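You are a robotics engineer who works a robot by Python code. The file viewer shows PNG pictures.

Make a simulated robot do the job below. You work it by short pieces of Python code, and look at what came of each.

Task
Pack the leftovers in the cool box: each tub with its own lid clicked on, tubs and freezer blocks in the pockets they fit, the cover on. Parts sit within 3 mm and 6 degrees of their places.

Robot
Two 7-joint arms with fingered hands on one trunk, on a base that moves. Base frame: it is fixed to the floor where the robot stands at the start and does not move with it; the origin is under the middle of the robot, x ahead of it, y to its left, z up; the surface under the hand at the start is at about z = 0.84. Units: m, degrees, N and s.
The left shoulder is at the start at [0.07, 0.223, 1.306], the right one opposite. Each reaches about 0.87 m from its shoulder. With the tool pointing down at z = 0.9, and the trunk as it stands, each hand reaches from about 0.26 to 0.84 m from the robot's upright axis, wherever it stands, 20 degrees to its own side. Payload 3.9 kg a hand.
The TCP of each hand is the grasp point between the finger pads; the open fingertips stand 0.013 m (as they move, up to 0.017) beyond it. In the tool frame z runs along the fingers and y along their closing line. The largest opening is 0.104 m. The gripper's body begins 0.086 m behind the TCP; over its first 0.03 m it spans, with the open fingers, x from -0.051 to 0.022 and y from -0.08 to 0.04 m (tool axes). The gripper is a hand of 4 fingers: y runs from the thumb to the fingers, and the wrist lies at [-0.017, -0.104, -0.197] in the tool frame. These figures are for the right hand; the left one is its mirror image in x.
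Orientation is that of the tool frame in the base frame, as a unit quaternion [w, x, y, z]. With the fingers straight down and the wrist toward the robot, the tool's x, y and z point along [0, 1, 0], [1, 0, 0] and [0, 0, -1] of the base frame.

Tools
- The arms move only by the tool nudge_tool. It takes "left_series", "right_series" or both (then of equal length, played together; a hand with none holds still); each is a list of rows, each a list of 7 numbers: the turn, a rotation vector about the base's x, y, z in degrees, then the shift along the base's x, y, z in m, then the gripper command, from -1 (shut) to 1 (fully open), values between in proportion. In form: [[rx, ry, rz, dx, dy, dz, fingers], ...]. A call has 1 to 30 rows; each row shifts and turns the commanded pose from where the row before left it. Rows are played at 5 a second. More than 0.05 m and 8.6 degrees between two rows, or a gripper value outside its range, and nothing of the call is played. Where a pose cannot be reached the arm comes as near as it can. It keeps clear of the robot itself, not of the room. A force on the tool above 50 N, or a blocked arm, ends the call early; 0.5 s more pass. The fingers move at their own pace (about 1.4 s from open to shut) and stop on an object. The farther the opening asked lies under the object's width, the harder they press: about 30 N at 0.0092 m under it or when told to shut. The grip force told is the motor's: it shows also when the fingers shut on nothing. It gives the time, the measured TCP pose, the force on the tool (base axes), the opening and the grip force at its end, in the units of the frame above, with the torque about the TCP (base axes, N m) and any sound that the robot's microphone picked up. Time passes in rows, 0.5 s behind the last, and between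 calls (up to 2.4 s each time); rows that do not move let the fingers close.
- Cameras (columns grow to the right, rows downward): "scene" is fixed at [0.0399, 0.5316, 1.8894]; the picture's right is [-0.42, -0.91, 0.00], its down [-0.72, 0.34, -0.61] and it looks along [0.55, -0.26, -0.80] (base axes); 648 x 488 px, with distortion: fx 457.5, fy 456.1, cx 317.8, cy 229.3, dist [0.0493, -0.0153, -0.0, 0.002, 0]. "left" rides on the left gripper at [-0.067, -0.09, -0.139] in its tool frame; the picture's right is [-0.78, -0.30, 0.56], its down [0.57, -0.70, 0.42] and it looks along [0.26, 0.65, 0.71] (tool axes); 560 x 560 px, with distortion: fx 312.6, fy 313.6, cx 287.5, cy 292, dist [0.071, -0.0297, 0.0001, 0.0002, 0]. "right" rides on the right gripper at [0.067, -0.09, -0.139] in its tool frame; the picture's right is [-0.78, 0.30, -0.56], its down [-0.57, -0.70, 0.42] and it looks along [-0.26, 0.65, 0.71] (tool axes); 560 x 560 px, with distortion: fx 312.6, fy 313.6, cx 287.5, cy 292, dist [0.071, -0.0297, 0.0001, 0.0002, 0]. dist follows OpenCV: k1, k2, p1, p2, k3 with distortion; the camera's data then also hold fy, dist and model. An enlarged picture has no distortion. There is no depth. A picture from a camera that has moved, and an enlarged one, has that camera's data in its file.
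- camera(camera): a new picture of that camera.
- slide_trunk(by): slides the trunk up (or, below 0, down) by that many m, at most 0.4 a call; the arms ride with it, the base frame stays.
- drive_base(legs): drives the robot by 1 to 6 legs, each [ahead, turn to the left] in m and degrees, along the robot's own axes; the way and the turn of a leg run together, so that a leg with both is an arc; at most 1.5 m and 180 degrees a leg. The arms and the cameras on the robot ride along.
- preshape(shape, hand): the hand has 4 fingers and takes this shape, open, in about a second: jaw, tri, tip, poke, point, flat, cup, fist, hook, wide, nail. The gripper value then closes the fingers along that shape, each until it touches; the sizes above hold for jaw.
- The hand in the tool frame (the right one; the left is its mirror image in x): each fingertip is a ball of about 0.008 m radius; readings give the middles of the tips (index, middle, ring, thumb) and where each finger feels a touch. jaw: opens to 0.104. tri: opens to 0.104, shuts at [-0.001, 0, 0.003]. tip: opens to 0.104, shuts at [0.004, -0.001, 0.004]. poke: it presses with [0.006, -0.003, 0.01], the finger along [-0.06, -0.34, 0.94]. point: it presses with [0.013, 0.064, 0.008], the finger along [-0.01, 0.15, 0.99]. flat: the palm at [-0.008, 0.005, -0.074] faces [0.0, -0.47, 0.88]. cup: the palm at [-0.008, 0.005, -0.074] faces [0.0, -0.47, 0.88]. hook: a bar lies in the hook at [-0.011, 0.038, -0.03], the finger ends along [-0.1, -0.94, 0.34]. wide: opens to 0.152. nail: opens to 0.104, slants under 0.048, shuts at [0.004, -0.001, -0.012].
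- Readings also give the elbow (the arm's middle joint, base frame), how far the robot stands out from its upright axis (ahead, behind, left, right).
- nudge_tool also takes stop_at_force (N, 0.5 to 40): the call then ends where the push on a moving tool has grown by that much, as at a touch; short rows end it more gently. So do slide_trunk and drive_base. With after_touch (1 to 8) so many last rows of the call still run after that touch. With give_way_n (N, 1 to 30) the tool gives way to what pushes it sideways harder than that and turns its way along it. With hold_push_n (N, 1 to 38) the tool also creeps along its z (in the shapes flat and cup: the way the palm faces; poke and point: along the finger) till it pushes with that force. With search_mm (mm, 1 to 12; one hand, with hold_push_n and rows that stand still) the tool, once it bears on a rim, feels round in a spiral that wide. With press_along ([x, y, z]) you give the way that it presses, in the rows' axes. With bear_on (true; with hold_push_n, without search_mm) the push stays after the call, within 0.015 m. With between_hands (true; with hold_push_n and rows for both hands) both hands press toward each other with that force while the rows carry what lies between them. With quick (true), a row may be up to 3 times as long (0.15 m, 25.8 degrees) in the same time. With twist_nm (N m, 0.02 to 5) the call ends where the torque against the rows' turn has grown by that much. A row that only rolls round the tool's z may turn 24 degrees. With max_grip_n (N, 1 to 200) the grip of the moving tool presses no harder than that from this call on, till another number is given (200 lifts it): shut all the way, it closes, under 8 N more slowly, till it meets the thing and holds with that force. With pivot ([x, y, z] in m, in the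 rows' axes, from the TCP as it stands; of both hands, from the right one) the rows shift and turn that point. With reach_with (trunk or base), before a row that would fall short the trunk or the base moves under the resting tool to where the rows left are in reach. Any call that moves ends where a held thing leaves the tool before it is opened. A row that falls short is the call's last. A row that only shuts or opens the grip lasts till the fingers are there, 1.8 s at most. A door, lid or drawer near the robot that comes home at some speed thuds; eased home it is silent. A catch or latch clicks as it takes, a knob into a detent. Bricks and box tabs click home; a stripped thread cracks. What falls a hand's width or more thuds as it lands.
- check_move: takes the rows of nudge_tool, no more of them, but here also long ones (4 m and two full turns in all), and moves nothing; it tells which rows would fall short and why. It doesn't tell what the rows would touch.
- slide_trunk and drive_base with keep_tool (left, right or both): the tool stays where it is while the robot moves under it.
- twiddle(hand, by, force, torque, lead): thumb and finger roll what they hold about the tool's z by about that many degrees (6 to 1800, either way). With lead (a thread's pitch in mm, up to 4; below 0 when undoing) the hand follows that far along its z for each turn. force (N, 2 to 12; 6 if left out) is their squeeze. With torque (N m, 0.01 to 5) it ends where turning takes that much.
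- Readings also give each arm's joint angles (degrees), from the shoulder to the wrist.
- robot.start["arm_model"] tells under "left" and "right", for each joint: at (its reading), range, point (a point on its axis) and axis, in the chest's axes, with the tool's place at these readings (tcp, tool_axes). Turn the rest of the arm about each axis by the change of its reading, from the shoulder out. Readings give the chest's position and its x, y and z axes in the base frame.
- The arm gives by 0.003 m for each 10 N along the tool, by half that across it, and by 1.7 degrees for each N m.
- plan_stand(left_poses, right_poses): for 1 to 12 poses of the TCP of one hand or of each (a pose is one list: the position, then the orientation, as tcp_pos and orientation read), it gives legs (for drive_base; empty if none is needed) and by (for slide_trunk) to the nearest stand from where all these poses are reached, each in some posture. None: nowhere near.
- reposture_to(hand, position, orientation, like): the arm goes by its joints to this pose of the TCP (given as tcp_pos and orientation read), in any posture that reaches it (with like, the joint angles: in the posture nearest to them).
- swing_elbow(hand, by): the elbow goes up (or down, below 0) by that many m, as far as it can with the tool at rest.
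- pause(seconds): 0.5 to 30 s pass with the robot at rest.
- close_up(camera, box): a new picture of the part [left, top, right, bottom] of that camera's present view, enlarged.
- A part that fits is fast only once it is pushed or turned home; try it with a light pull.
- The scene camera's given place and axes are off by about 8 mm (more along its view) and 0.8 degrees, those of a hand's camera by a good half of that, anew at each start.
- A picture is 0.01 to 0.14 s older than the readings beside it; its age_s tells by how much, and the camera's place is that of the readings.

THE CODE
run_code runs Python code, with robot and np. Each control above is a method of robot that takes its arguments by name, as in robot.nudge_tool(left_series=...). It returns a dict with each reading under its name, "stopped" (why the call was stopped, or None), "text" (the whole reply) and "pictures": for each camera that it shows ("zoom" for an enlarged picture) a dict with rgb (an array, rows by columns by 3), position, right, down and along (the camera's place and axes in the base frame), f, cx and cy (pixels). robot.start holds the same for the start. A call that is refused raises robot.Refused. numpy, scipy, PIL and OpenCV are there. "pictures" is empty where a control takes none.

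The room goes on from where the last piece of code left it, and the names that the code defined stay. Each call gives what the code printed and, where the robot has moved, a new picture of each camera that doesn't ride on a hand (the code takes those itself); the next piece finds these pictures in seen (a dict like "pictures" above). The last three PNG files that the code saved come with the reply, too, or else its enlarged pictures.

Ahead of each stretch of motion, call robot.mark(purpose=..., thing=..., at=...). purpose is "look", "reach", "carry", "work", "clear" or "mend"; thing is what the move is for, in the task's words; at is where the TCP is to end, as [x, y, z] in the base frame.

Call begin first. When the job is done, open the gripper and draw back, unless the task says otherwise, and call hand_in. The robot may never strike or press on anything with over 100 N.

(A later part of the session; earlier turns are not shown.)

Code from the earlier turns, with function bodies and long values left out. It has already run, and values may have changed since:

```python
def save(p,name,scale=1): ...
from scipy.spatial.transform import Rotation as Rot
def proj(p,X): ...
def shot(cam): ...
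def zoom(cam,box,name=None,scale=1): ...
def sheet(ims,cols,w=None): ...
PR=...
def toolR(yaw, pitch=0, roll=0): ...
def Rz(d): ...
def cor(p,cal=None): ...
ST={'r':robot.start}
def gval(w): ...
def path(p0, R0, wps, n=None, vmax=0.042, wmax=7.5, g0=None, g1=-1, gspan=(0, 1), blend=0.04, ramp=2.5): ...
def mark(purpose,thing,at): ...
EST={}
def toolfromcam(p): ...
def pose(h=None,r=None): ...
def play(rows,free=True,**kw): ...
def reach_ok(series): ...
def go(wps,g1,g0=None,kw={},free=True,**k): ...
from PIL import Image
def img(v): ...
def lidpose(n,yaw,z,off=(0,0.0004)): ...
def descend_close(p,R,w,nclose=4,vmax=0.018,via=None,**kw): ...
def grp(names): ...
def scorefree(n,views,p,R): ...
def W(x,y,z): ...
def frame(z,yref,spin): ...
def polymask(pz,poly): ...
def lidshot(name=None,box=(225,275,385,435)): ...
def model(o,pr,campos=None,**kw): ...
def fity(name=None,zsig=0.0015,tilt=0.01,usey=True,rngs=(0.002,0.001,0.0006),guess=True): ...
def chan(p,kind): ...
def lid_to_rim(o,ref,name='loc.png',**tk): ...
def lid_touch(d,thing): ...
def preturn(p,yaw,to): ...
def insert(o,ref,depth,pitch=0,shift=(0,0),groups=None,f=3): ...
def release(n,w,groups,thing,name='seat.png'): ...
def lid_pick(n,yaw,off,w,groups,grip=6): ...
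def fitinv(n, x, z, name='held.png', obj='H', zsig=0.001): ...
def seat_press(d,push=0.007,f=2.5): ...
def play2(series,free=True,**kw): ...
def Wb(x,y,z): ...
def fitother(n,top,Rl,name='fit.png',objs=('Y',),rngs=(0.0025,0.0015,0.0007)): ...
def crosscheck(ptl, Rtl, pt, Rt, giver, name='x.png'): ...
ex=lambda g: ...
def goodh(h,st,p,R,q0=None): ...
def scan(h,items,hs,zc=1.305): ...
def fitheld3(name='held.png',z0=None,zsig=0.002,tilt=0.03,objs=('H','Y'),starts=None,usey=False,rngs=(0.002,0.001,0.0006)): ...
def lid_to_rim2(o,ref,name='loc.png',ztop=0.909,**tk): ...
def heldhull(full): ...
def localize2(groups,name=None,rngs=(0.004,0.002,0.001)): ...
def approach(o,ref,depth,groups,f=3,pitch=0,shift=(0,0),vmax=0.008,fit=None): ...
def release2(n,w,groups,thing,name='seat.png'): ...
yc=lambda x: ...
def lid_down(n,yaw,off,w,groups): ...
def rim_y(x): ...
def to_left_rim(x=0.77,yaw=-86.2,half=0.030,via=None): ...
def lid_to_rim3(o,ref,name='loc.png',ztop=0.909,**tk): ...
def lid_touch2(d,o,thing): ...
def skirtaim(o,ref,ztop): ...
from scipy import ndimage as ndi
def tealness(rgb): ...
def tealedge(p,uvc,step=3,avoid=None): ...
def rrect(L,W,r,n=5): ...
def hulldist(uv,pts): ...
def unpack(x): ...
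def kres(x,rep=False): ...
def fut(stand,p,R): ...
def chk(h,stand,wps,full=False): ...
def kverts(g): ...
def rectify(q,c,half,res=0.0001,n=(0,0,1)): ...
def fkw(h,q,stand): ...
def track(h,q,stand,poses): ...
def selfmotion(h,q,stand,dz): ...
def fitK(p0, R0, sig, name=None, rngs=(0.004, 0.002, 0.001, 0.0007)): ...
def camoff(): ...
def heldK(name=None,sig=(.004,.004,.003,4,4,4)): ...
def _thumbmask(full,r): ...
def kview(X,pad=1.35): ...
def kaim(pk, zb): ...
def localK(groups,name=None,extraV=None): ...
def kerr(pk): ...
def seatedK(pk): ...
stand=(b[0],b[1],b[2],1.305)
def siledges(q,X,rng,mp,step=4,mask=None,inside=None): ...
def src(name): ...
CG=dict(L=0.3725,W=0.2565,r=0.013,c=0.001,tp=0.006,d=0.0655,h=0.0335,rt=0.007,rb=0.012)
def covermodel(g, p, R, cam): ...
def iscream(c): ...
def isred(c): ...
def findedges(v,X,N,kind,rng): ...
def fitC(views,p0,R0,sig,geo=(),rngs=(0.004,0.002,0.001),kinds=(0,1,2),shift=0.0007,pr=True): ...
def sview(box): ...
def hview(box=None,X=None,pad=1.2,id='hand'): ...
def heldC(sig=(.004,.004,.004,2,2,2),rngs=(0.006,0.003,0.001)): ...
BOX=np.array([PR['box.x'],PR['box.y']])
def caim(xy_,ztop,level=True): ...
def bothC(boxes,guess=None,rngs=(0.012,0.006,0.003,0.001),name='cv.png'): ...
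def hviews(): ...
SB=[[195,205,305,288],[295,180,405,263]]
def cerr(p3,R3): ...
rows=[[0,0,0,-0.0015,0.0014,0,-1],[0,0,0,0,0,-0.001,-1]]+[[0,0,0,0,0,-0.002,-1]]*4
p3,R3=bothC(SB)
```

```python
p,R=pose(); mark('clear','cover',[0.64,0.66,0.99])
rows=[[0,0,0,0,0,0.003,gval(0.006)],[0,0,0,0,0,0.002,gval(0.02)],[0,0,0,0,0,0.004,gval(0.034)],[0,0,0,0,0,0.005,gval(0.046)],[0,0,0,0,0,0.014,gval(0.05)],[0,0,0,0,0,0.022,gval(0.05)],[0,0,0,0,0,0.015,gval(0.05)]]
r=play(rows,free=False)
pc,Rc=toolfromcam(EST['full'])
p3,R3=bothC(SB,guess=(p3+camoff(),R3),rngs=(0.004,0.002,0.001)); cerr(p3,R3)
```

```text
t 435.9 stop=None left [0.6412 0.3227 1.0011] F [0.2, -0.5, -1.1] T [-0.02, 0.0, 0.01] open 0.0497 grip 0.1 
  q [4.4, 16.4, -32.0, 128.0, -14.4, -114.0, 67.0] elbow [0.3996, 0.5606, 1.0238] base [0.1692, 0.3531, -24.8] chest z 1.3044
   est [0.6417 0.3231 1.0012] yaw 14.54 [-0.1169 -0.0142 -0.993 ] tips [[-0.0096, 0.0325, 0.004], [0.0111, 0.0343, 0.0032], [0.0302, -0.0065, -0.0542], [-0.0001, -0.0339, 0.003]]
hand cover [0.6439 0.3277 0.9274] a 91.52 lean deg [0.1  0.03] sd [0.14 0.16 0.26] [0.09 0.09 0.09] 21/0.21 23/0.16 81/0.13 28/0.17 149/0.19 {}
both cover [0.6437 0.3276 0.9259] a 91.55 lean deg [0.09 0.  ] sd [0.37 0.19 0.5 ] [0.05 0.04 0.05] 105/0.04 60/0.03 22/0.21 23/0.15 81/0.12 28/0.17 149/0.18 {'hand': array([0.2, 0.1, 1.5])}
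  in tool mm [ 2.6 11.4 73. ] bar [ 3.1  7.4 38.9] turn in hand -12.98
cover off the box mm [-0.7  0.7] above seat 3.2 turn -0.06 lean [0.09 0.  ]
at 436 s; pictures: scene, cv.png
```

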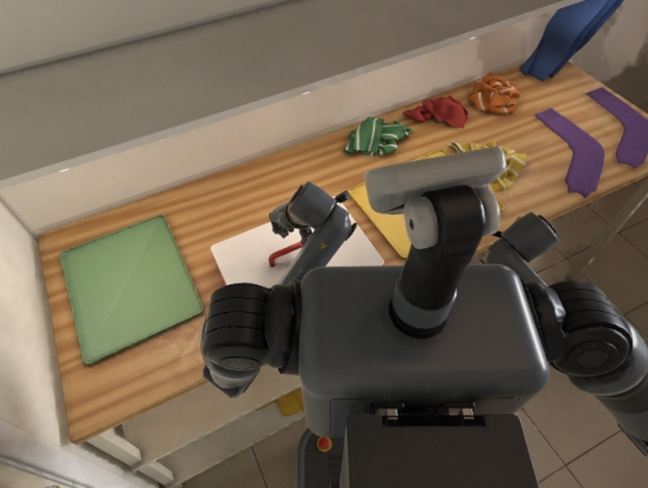

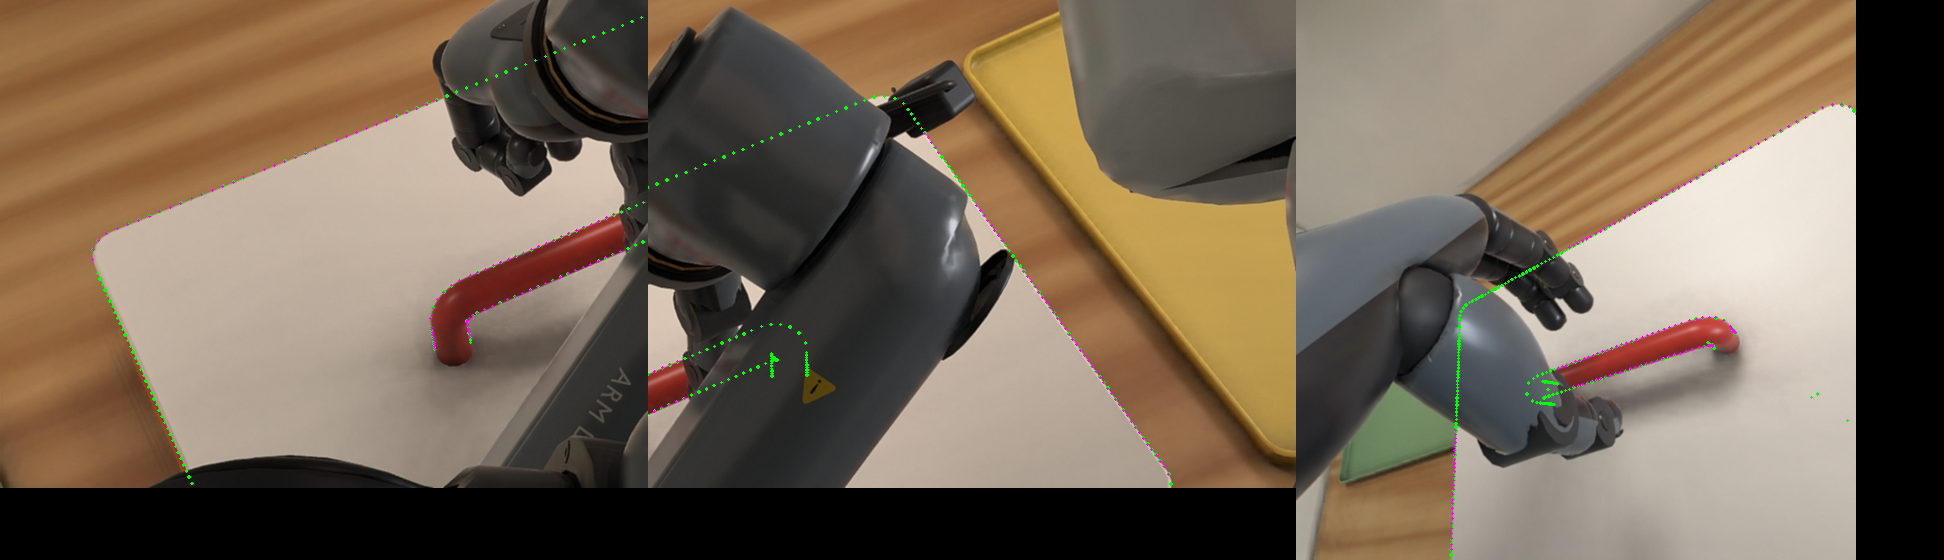

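```python
T=np.array([0.64,0.69,0.99]); RT=toolR(-32); p,R=pose(); wps=[(np.r_[0.65,0.50,1.005],toolR(-8,-2)),(T,RT)]
rows,pts=path(p,R,wps,g1=gval(0.07)); Rs_=[R]
for w in rows: Rs_.append(Rot.from_rotvec(np.radians(w[:3])).as_matrix()@Rs_[-1])
o=track('left',np.array(ST['r']['left_joint angles']),stand,[(a_,b_,None) for a_,b_ in zip(pts,Rs_)]); print(len(rows),'elbow max y',max(e[1] for _,e,_ in o),o[-1][0].round(0),o[-1][1])
if max(e[1] for _,e,_ in o)<0.775:
    r=go(wps,gval(0.07),g0=gval(0.05)); save(EST['full'],'l.png',2)
```

```text
12 elbow max y 0.7522693775204912 [-48.  34.  40. 133.  69. -66. -21.] [0.2094 0.7523 1.1532]
NOT IN REACH: left hand would fall short: row 6, 7, 8, 9, 10, 11, 12 (row 6: the arm would meet the robot's body; short by 0.017 m and 2.0 degrees; another posture of the arm reaches the last pose; with reach_with the robot looks for a place from which the rows are in reach)
left fingertips at the last pose, as now bent (base frame): [[0.661, 0.663, 0.986], [0.673, 0.68, 0.987], [0.649, 0.718, 1.044], [0.61, 0.707, 0.987]]
at 436 s; pictures: scene, l.png
```

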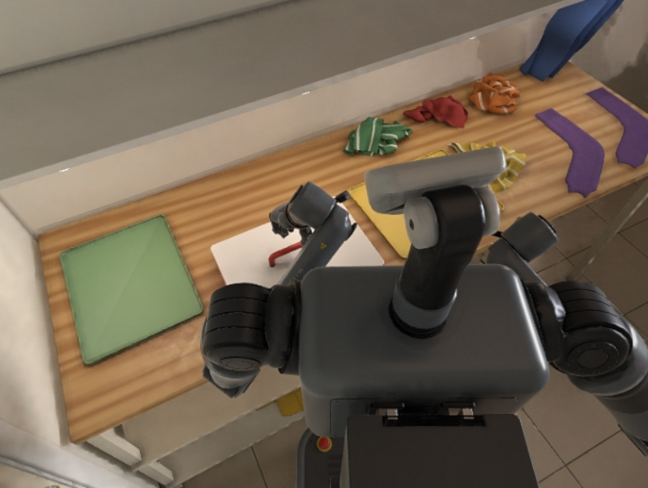

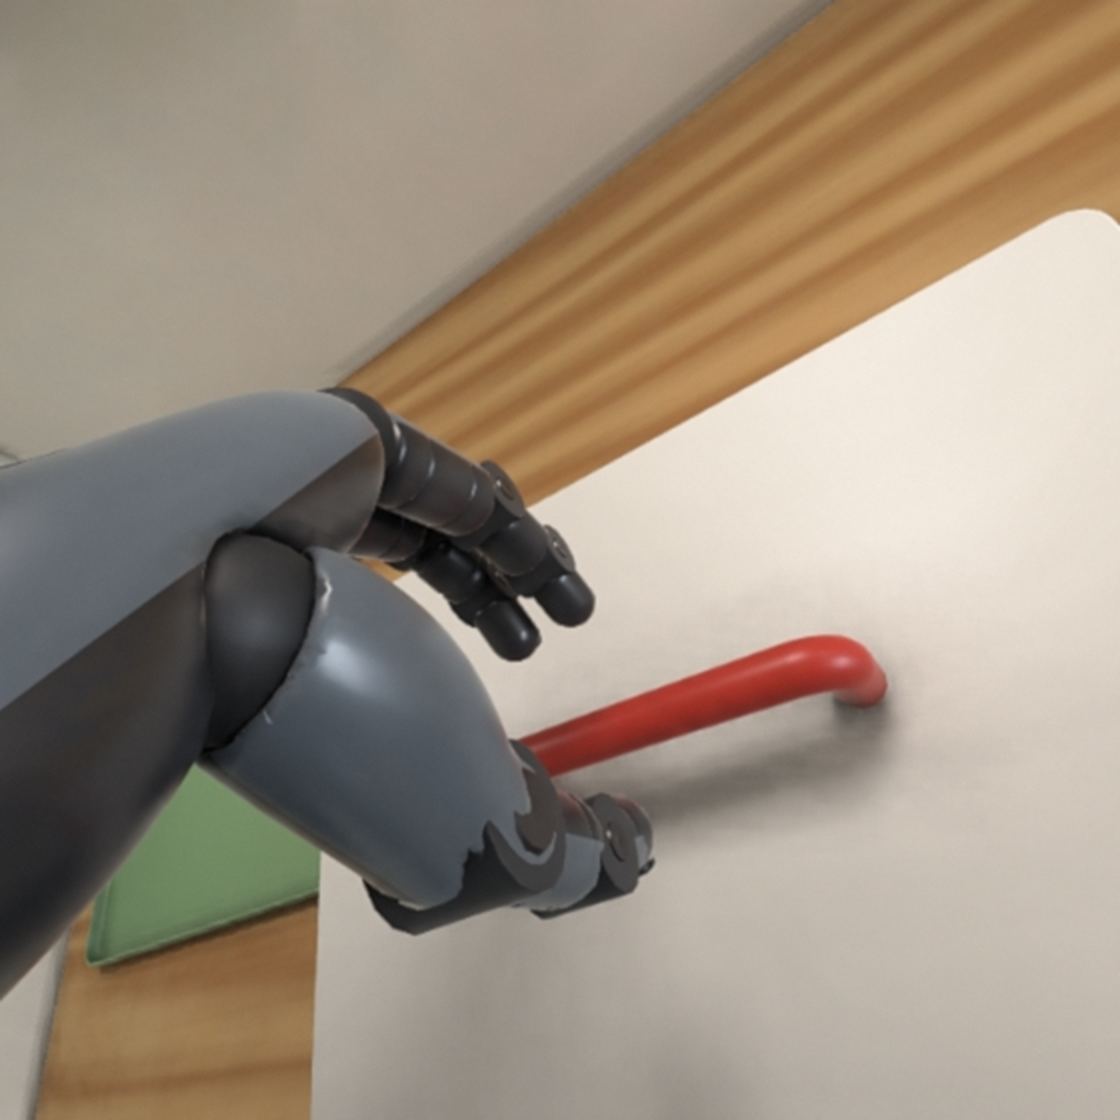

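```python
T=np.array([0.72,0.69,0.96]); RT=toolR(-40); p,R=pose(); wps=[(np.r_[0.735,0.49,0.998],toolR(-8,-1)),(T,RT)]
rows,pts=path(p,R,wps,g1=gval(0.07)); Rs_=[R]
for w in rows: Rs_.append(Rot.from_rotvec(np.radians(w[:3])).as_matrix()@Rs_[-1])
o=track('left',np.array(ST['r']['left_joint angles']),stand,[(a_,b_,None) for a_,b_ in zip(pts,Rs_)]); print(len(rows),'elbow max y',max(e[1] for _,e,_ in o),o[-1][0].round(0),o[-1][1])
if max(e[1] for _,e,_ in o)<0.775 and reach_ok({'left':rows}):
    mark('clear','cover',T); r=go(wps,gval(0.07),g0=gval(0.05)); save(EST['full'],'l.png',2)
```

```text
12 elbow max y 0.7666622553664292 [-33.  45.  32. 115.  73. -66. -29.] [0.2985 0.7667 1.1401]
t 438.8 stop=None left [0.717  0.6899 0.9595] F [0.3, 0.2, 0.0] T [-0.03, 0.01, 0.01] open 0.0694 grip 0.0 
  q [-32.2, 43.6, 33.4, 114.3, 72.5, -67.3, -30.5] elbow [0.2968, 0.7589, 1.1353] base [0.1692, 0.3531, -24.8] chest z 1.3046
   reading minus reckoning mm [-2.6  0.5 -0.2]
   est [0.7178 0.6904 0.9598] yaw -40.17 [-0.0003  0.0014 -1.    ] tips [[-0.0104, 0.0423, 0.0043], [0.0102, 0.0426, 0.0039], [0.0302, -0.0065, -0.0542], [-0.0008, -0.0435, 0.0036]]
at 439 s; pictures: scene, l.png
```

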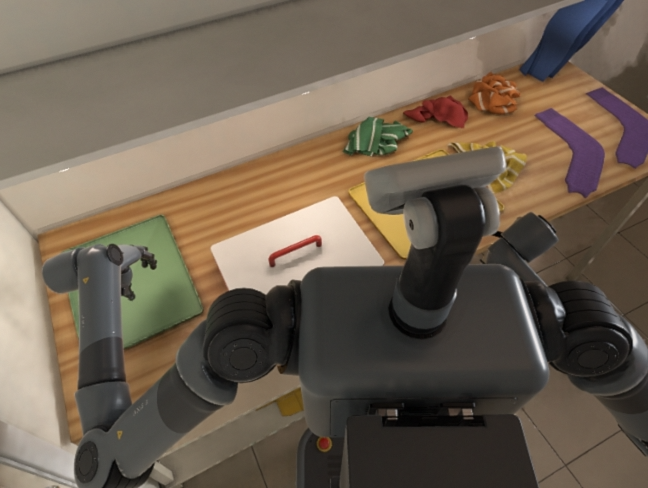

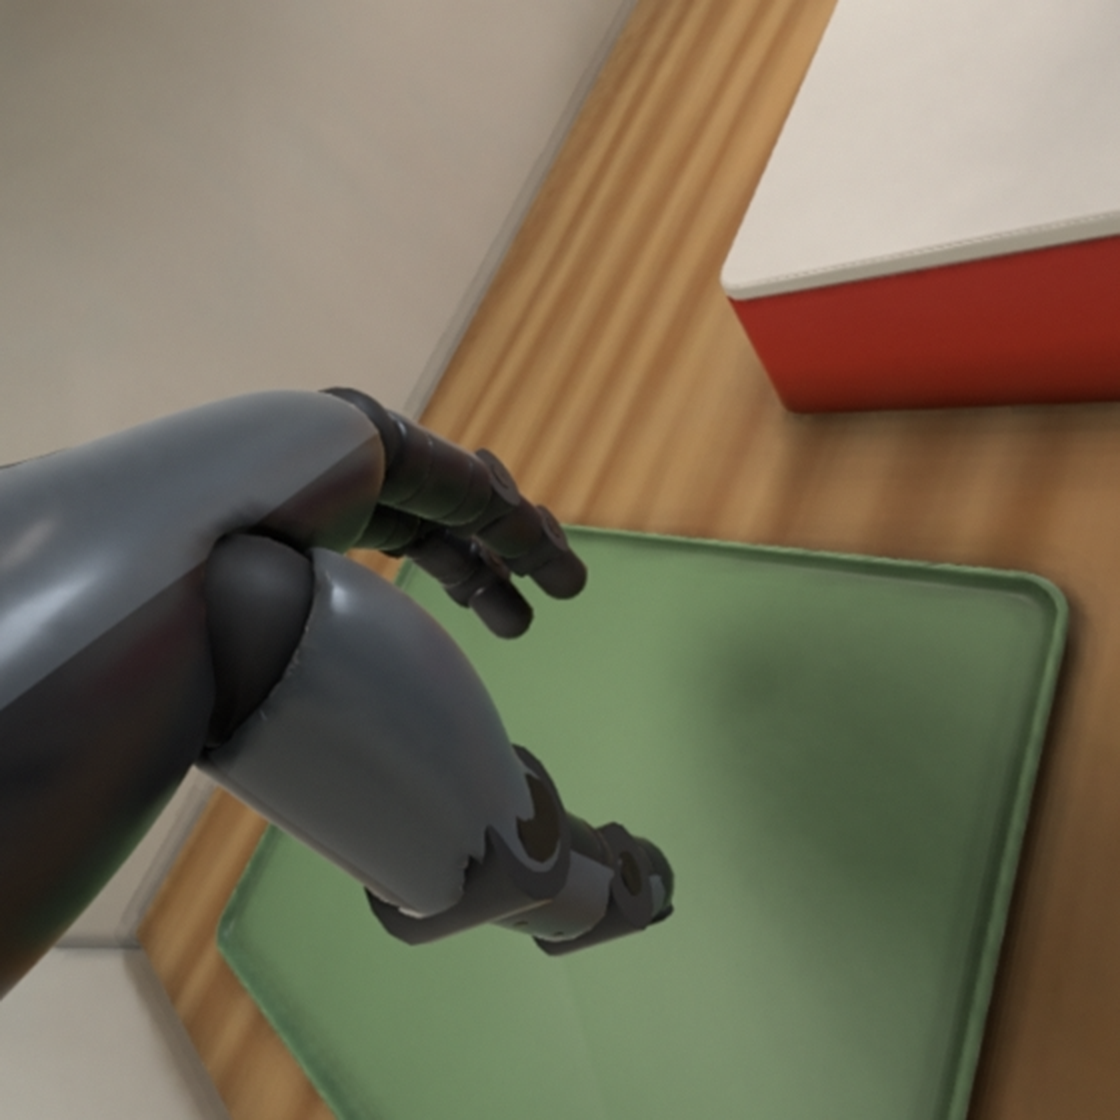

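```python
z1=zoom('left',[350,105,444,199]); z2=zoom('left',[466,75,560,169])
save(sheet([np.array(Image.fromarray(z['rgb']).resize((900,900),Image.LANCZOS)) for z in (z1,z2)],2),'gap.png')
# profile straight down the left wall, in mm of height
for z,xx in ((z1,0.10),(z2,0.02)):
    q=cor(z); zz=np.arange(0.932,0.905,-0.0005); X=np.array([xx,CG['L']/2+0.0005,0])@Rz(PR['pyaw']-90).T+np.r_[BOX,0]+np.c_[0*zz,0*zz,zz]+camoff()
    uv=proj(q,X); c=np.stack([ndi.map_coordinates(z['rgb'][...,k].astype(float),[uv[:,1],uv[:,0]],order=1) for k in range(3)],1)
    print(' '.join('%.1f:%d/%d'%(a*1000,b_[0],b_[1]) for a,b_ in zip(zz,c)))
```

```text
932.0:192/183 931.5:192/183 931.0:194/183 930.5:193/183 930.0:195/185 929.5:194/185 929.0:194/185 928.5:187/176 928.0:185/174 927.5:181/170 927.0:186/176 926.5:171/163 926.0:161/152 925.5:151/142 925.0:148/138 924.5:148/139 924.0:148/139 923.5:147/138 923.0:148/139 922.5:149/139 922.0:147/139 921.5:148/138 921.0:129/118 920.5:91/72 920.0:54/20 919.5:102/34 919.0:113/34 918.5:119/36 918.0:126/37 917.5:128/38 917.0:131/40 916.5:129/39 916.0:127/38 915.5:126/38 915.0:125/39 914.5:125/39 914.0:126/38 913.5:126/39 913.0:126/39 912.5:126/38 912.0:126/38 911.5:127/38 911.0:125/38 910.5:125/37 910.0:125/37 909.5:125/37 909.0:125/37 908.5:126/37 908.0:127/38 907.5:126/37 907.0:127/37 906.5:126/38 906.0:126/37 905.5:125/37 905.0:124/37
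932.0:196/188 931.5:197/189 931.0:198/189 930.5:197/188 930.0:198/189 929.5:198/189 929.0:198/190 928.5:194/184 928.0:187/177 927.5:176/167 927.0:192/183 926.5:172/163 926.0:166/158 925.5:162/152 925.0:156/147 924.5:156/147 924.0:156/147 923.5:155/146 923.0:156/146 922.5:156/146 922.0:156/146 921.5:156/146 921.0:144/133 920.5:112/92 920.0:44/17 919.5:99/40 919.0:113/38 918.5:126/39 918.0:135/43 917.5:137/44 917.0:136/43 916.5:132/41 916.0:130/41 915.5:130/41 915.0:131/41 914.5:130/40 914.0:130/40 913.5:130/40 913.0:131/40 912.5:131/40 912.0:130/40 911.5:130/39 911.0:130/39 910.5:129/41 910.0:129/40 909.5:130/40 909.0:129/40 908.5:129/39 908.0:129/40 907.5:130/39 907.0:129/39 906.5:130/40 906.0:130/40 905.5:130/40 905.0:131/40
at 439 s; pictures: gap.png
```

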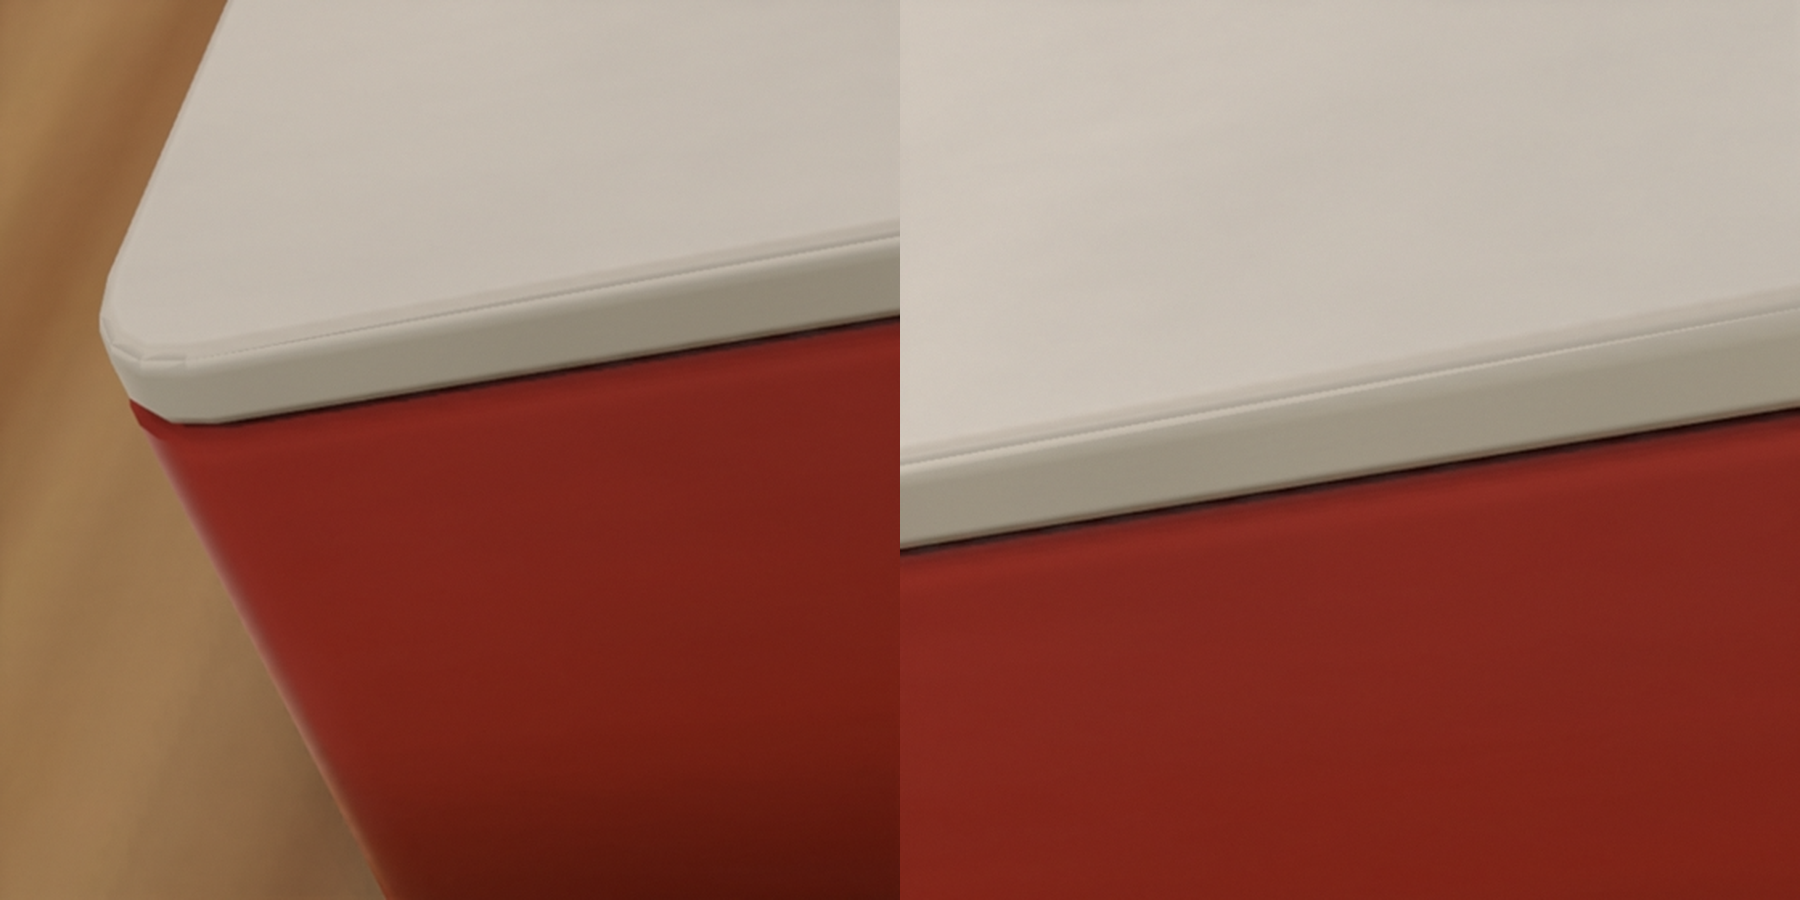

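```python
a=robot.start['pictures']['scene']['rgb']; s=shot('scene')['rgb']
save(sheet([a,s],2,w=950),'cmp.png'); r=ST['r']; print(r['left_opening'],r['right_opening'],r['left_tcp_pos'],r['right_tcp_pos'])
```

```text
0.0694 0.0484 [0.717, 0.6899, 0.9595] [0.3849, -0.107, 0.9955]
at 439 s; pictures: cmp.png
```

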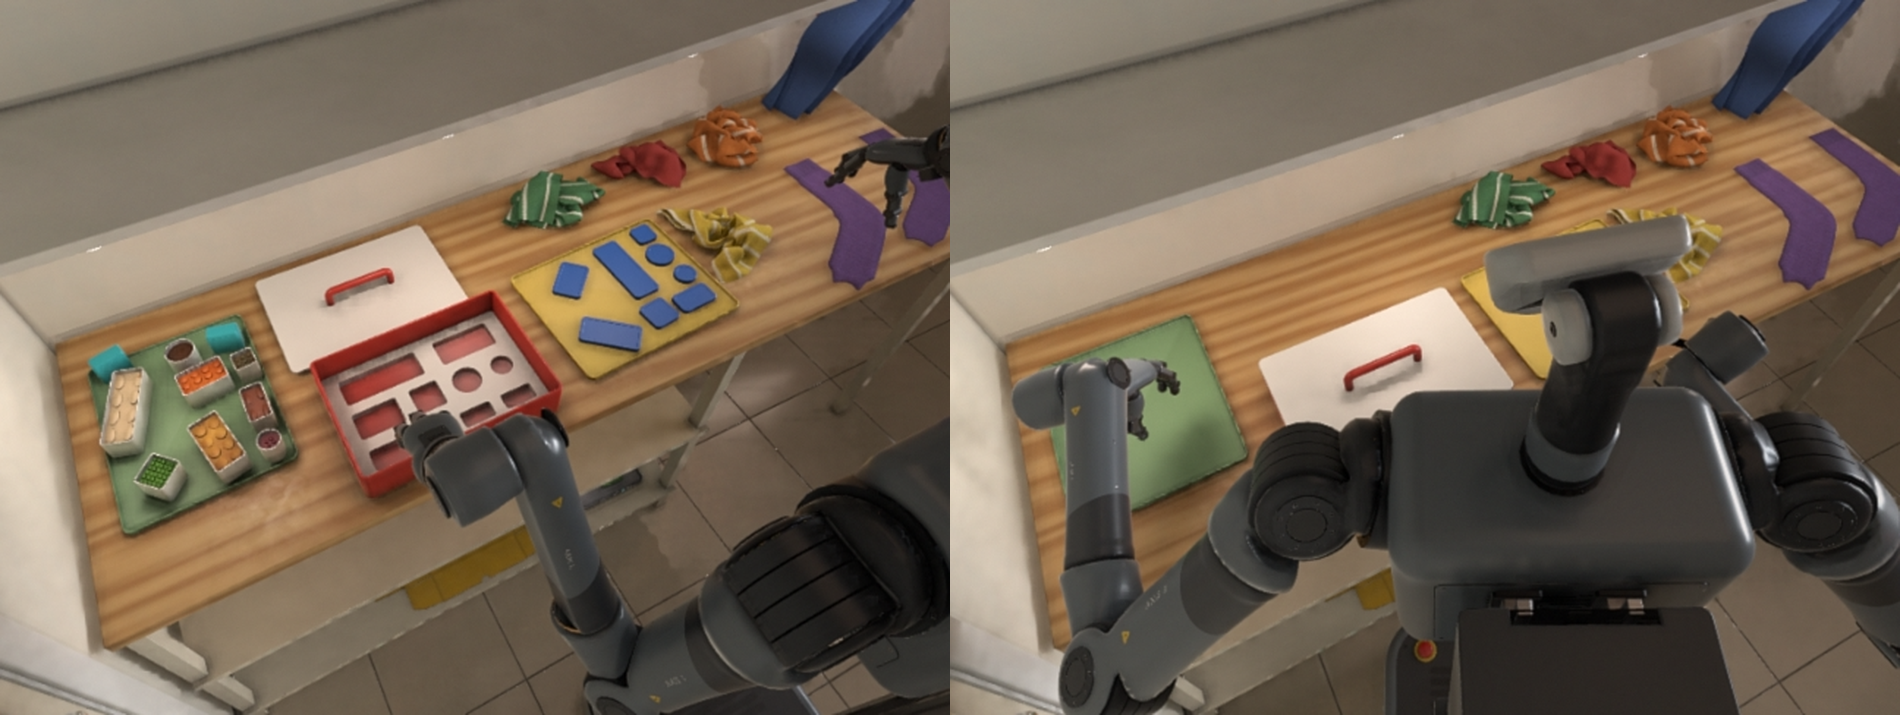

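Request:
hand_in()

```text
Handed in.
```

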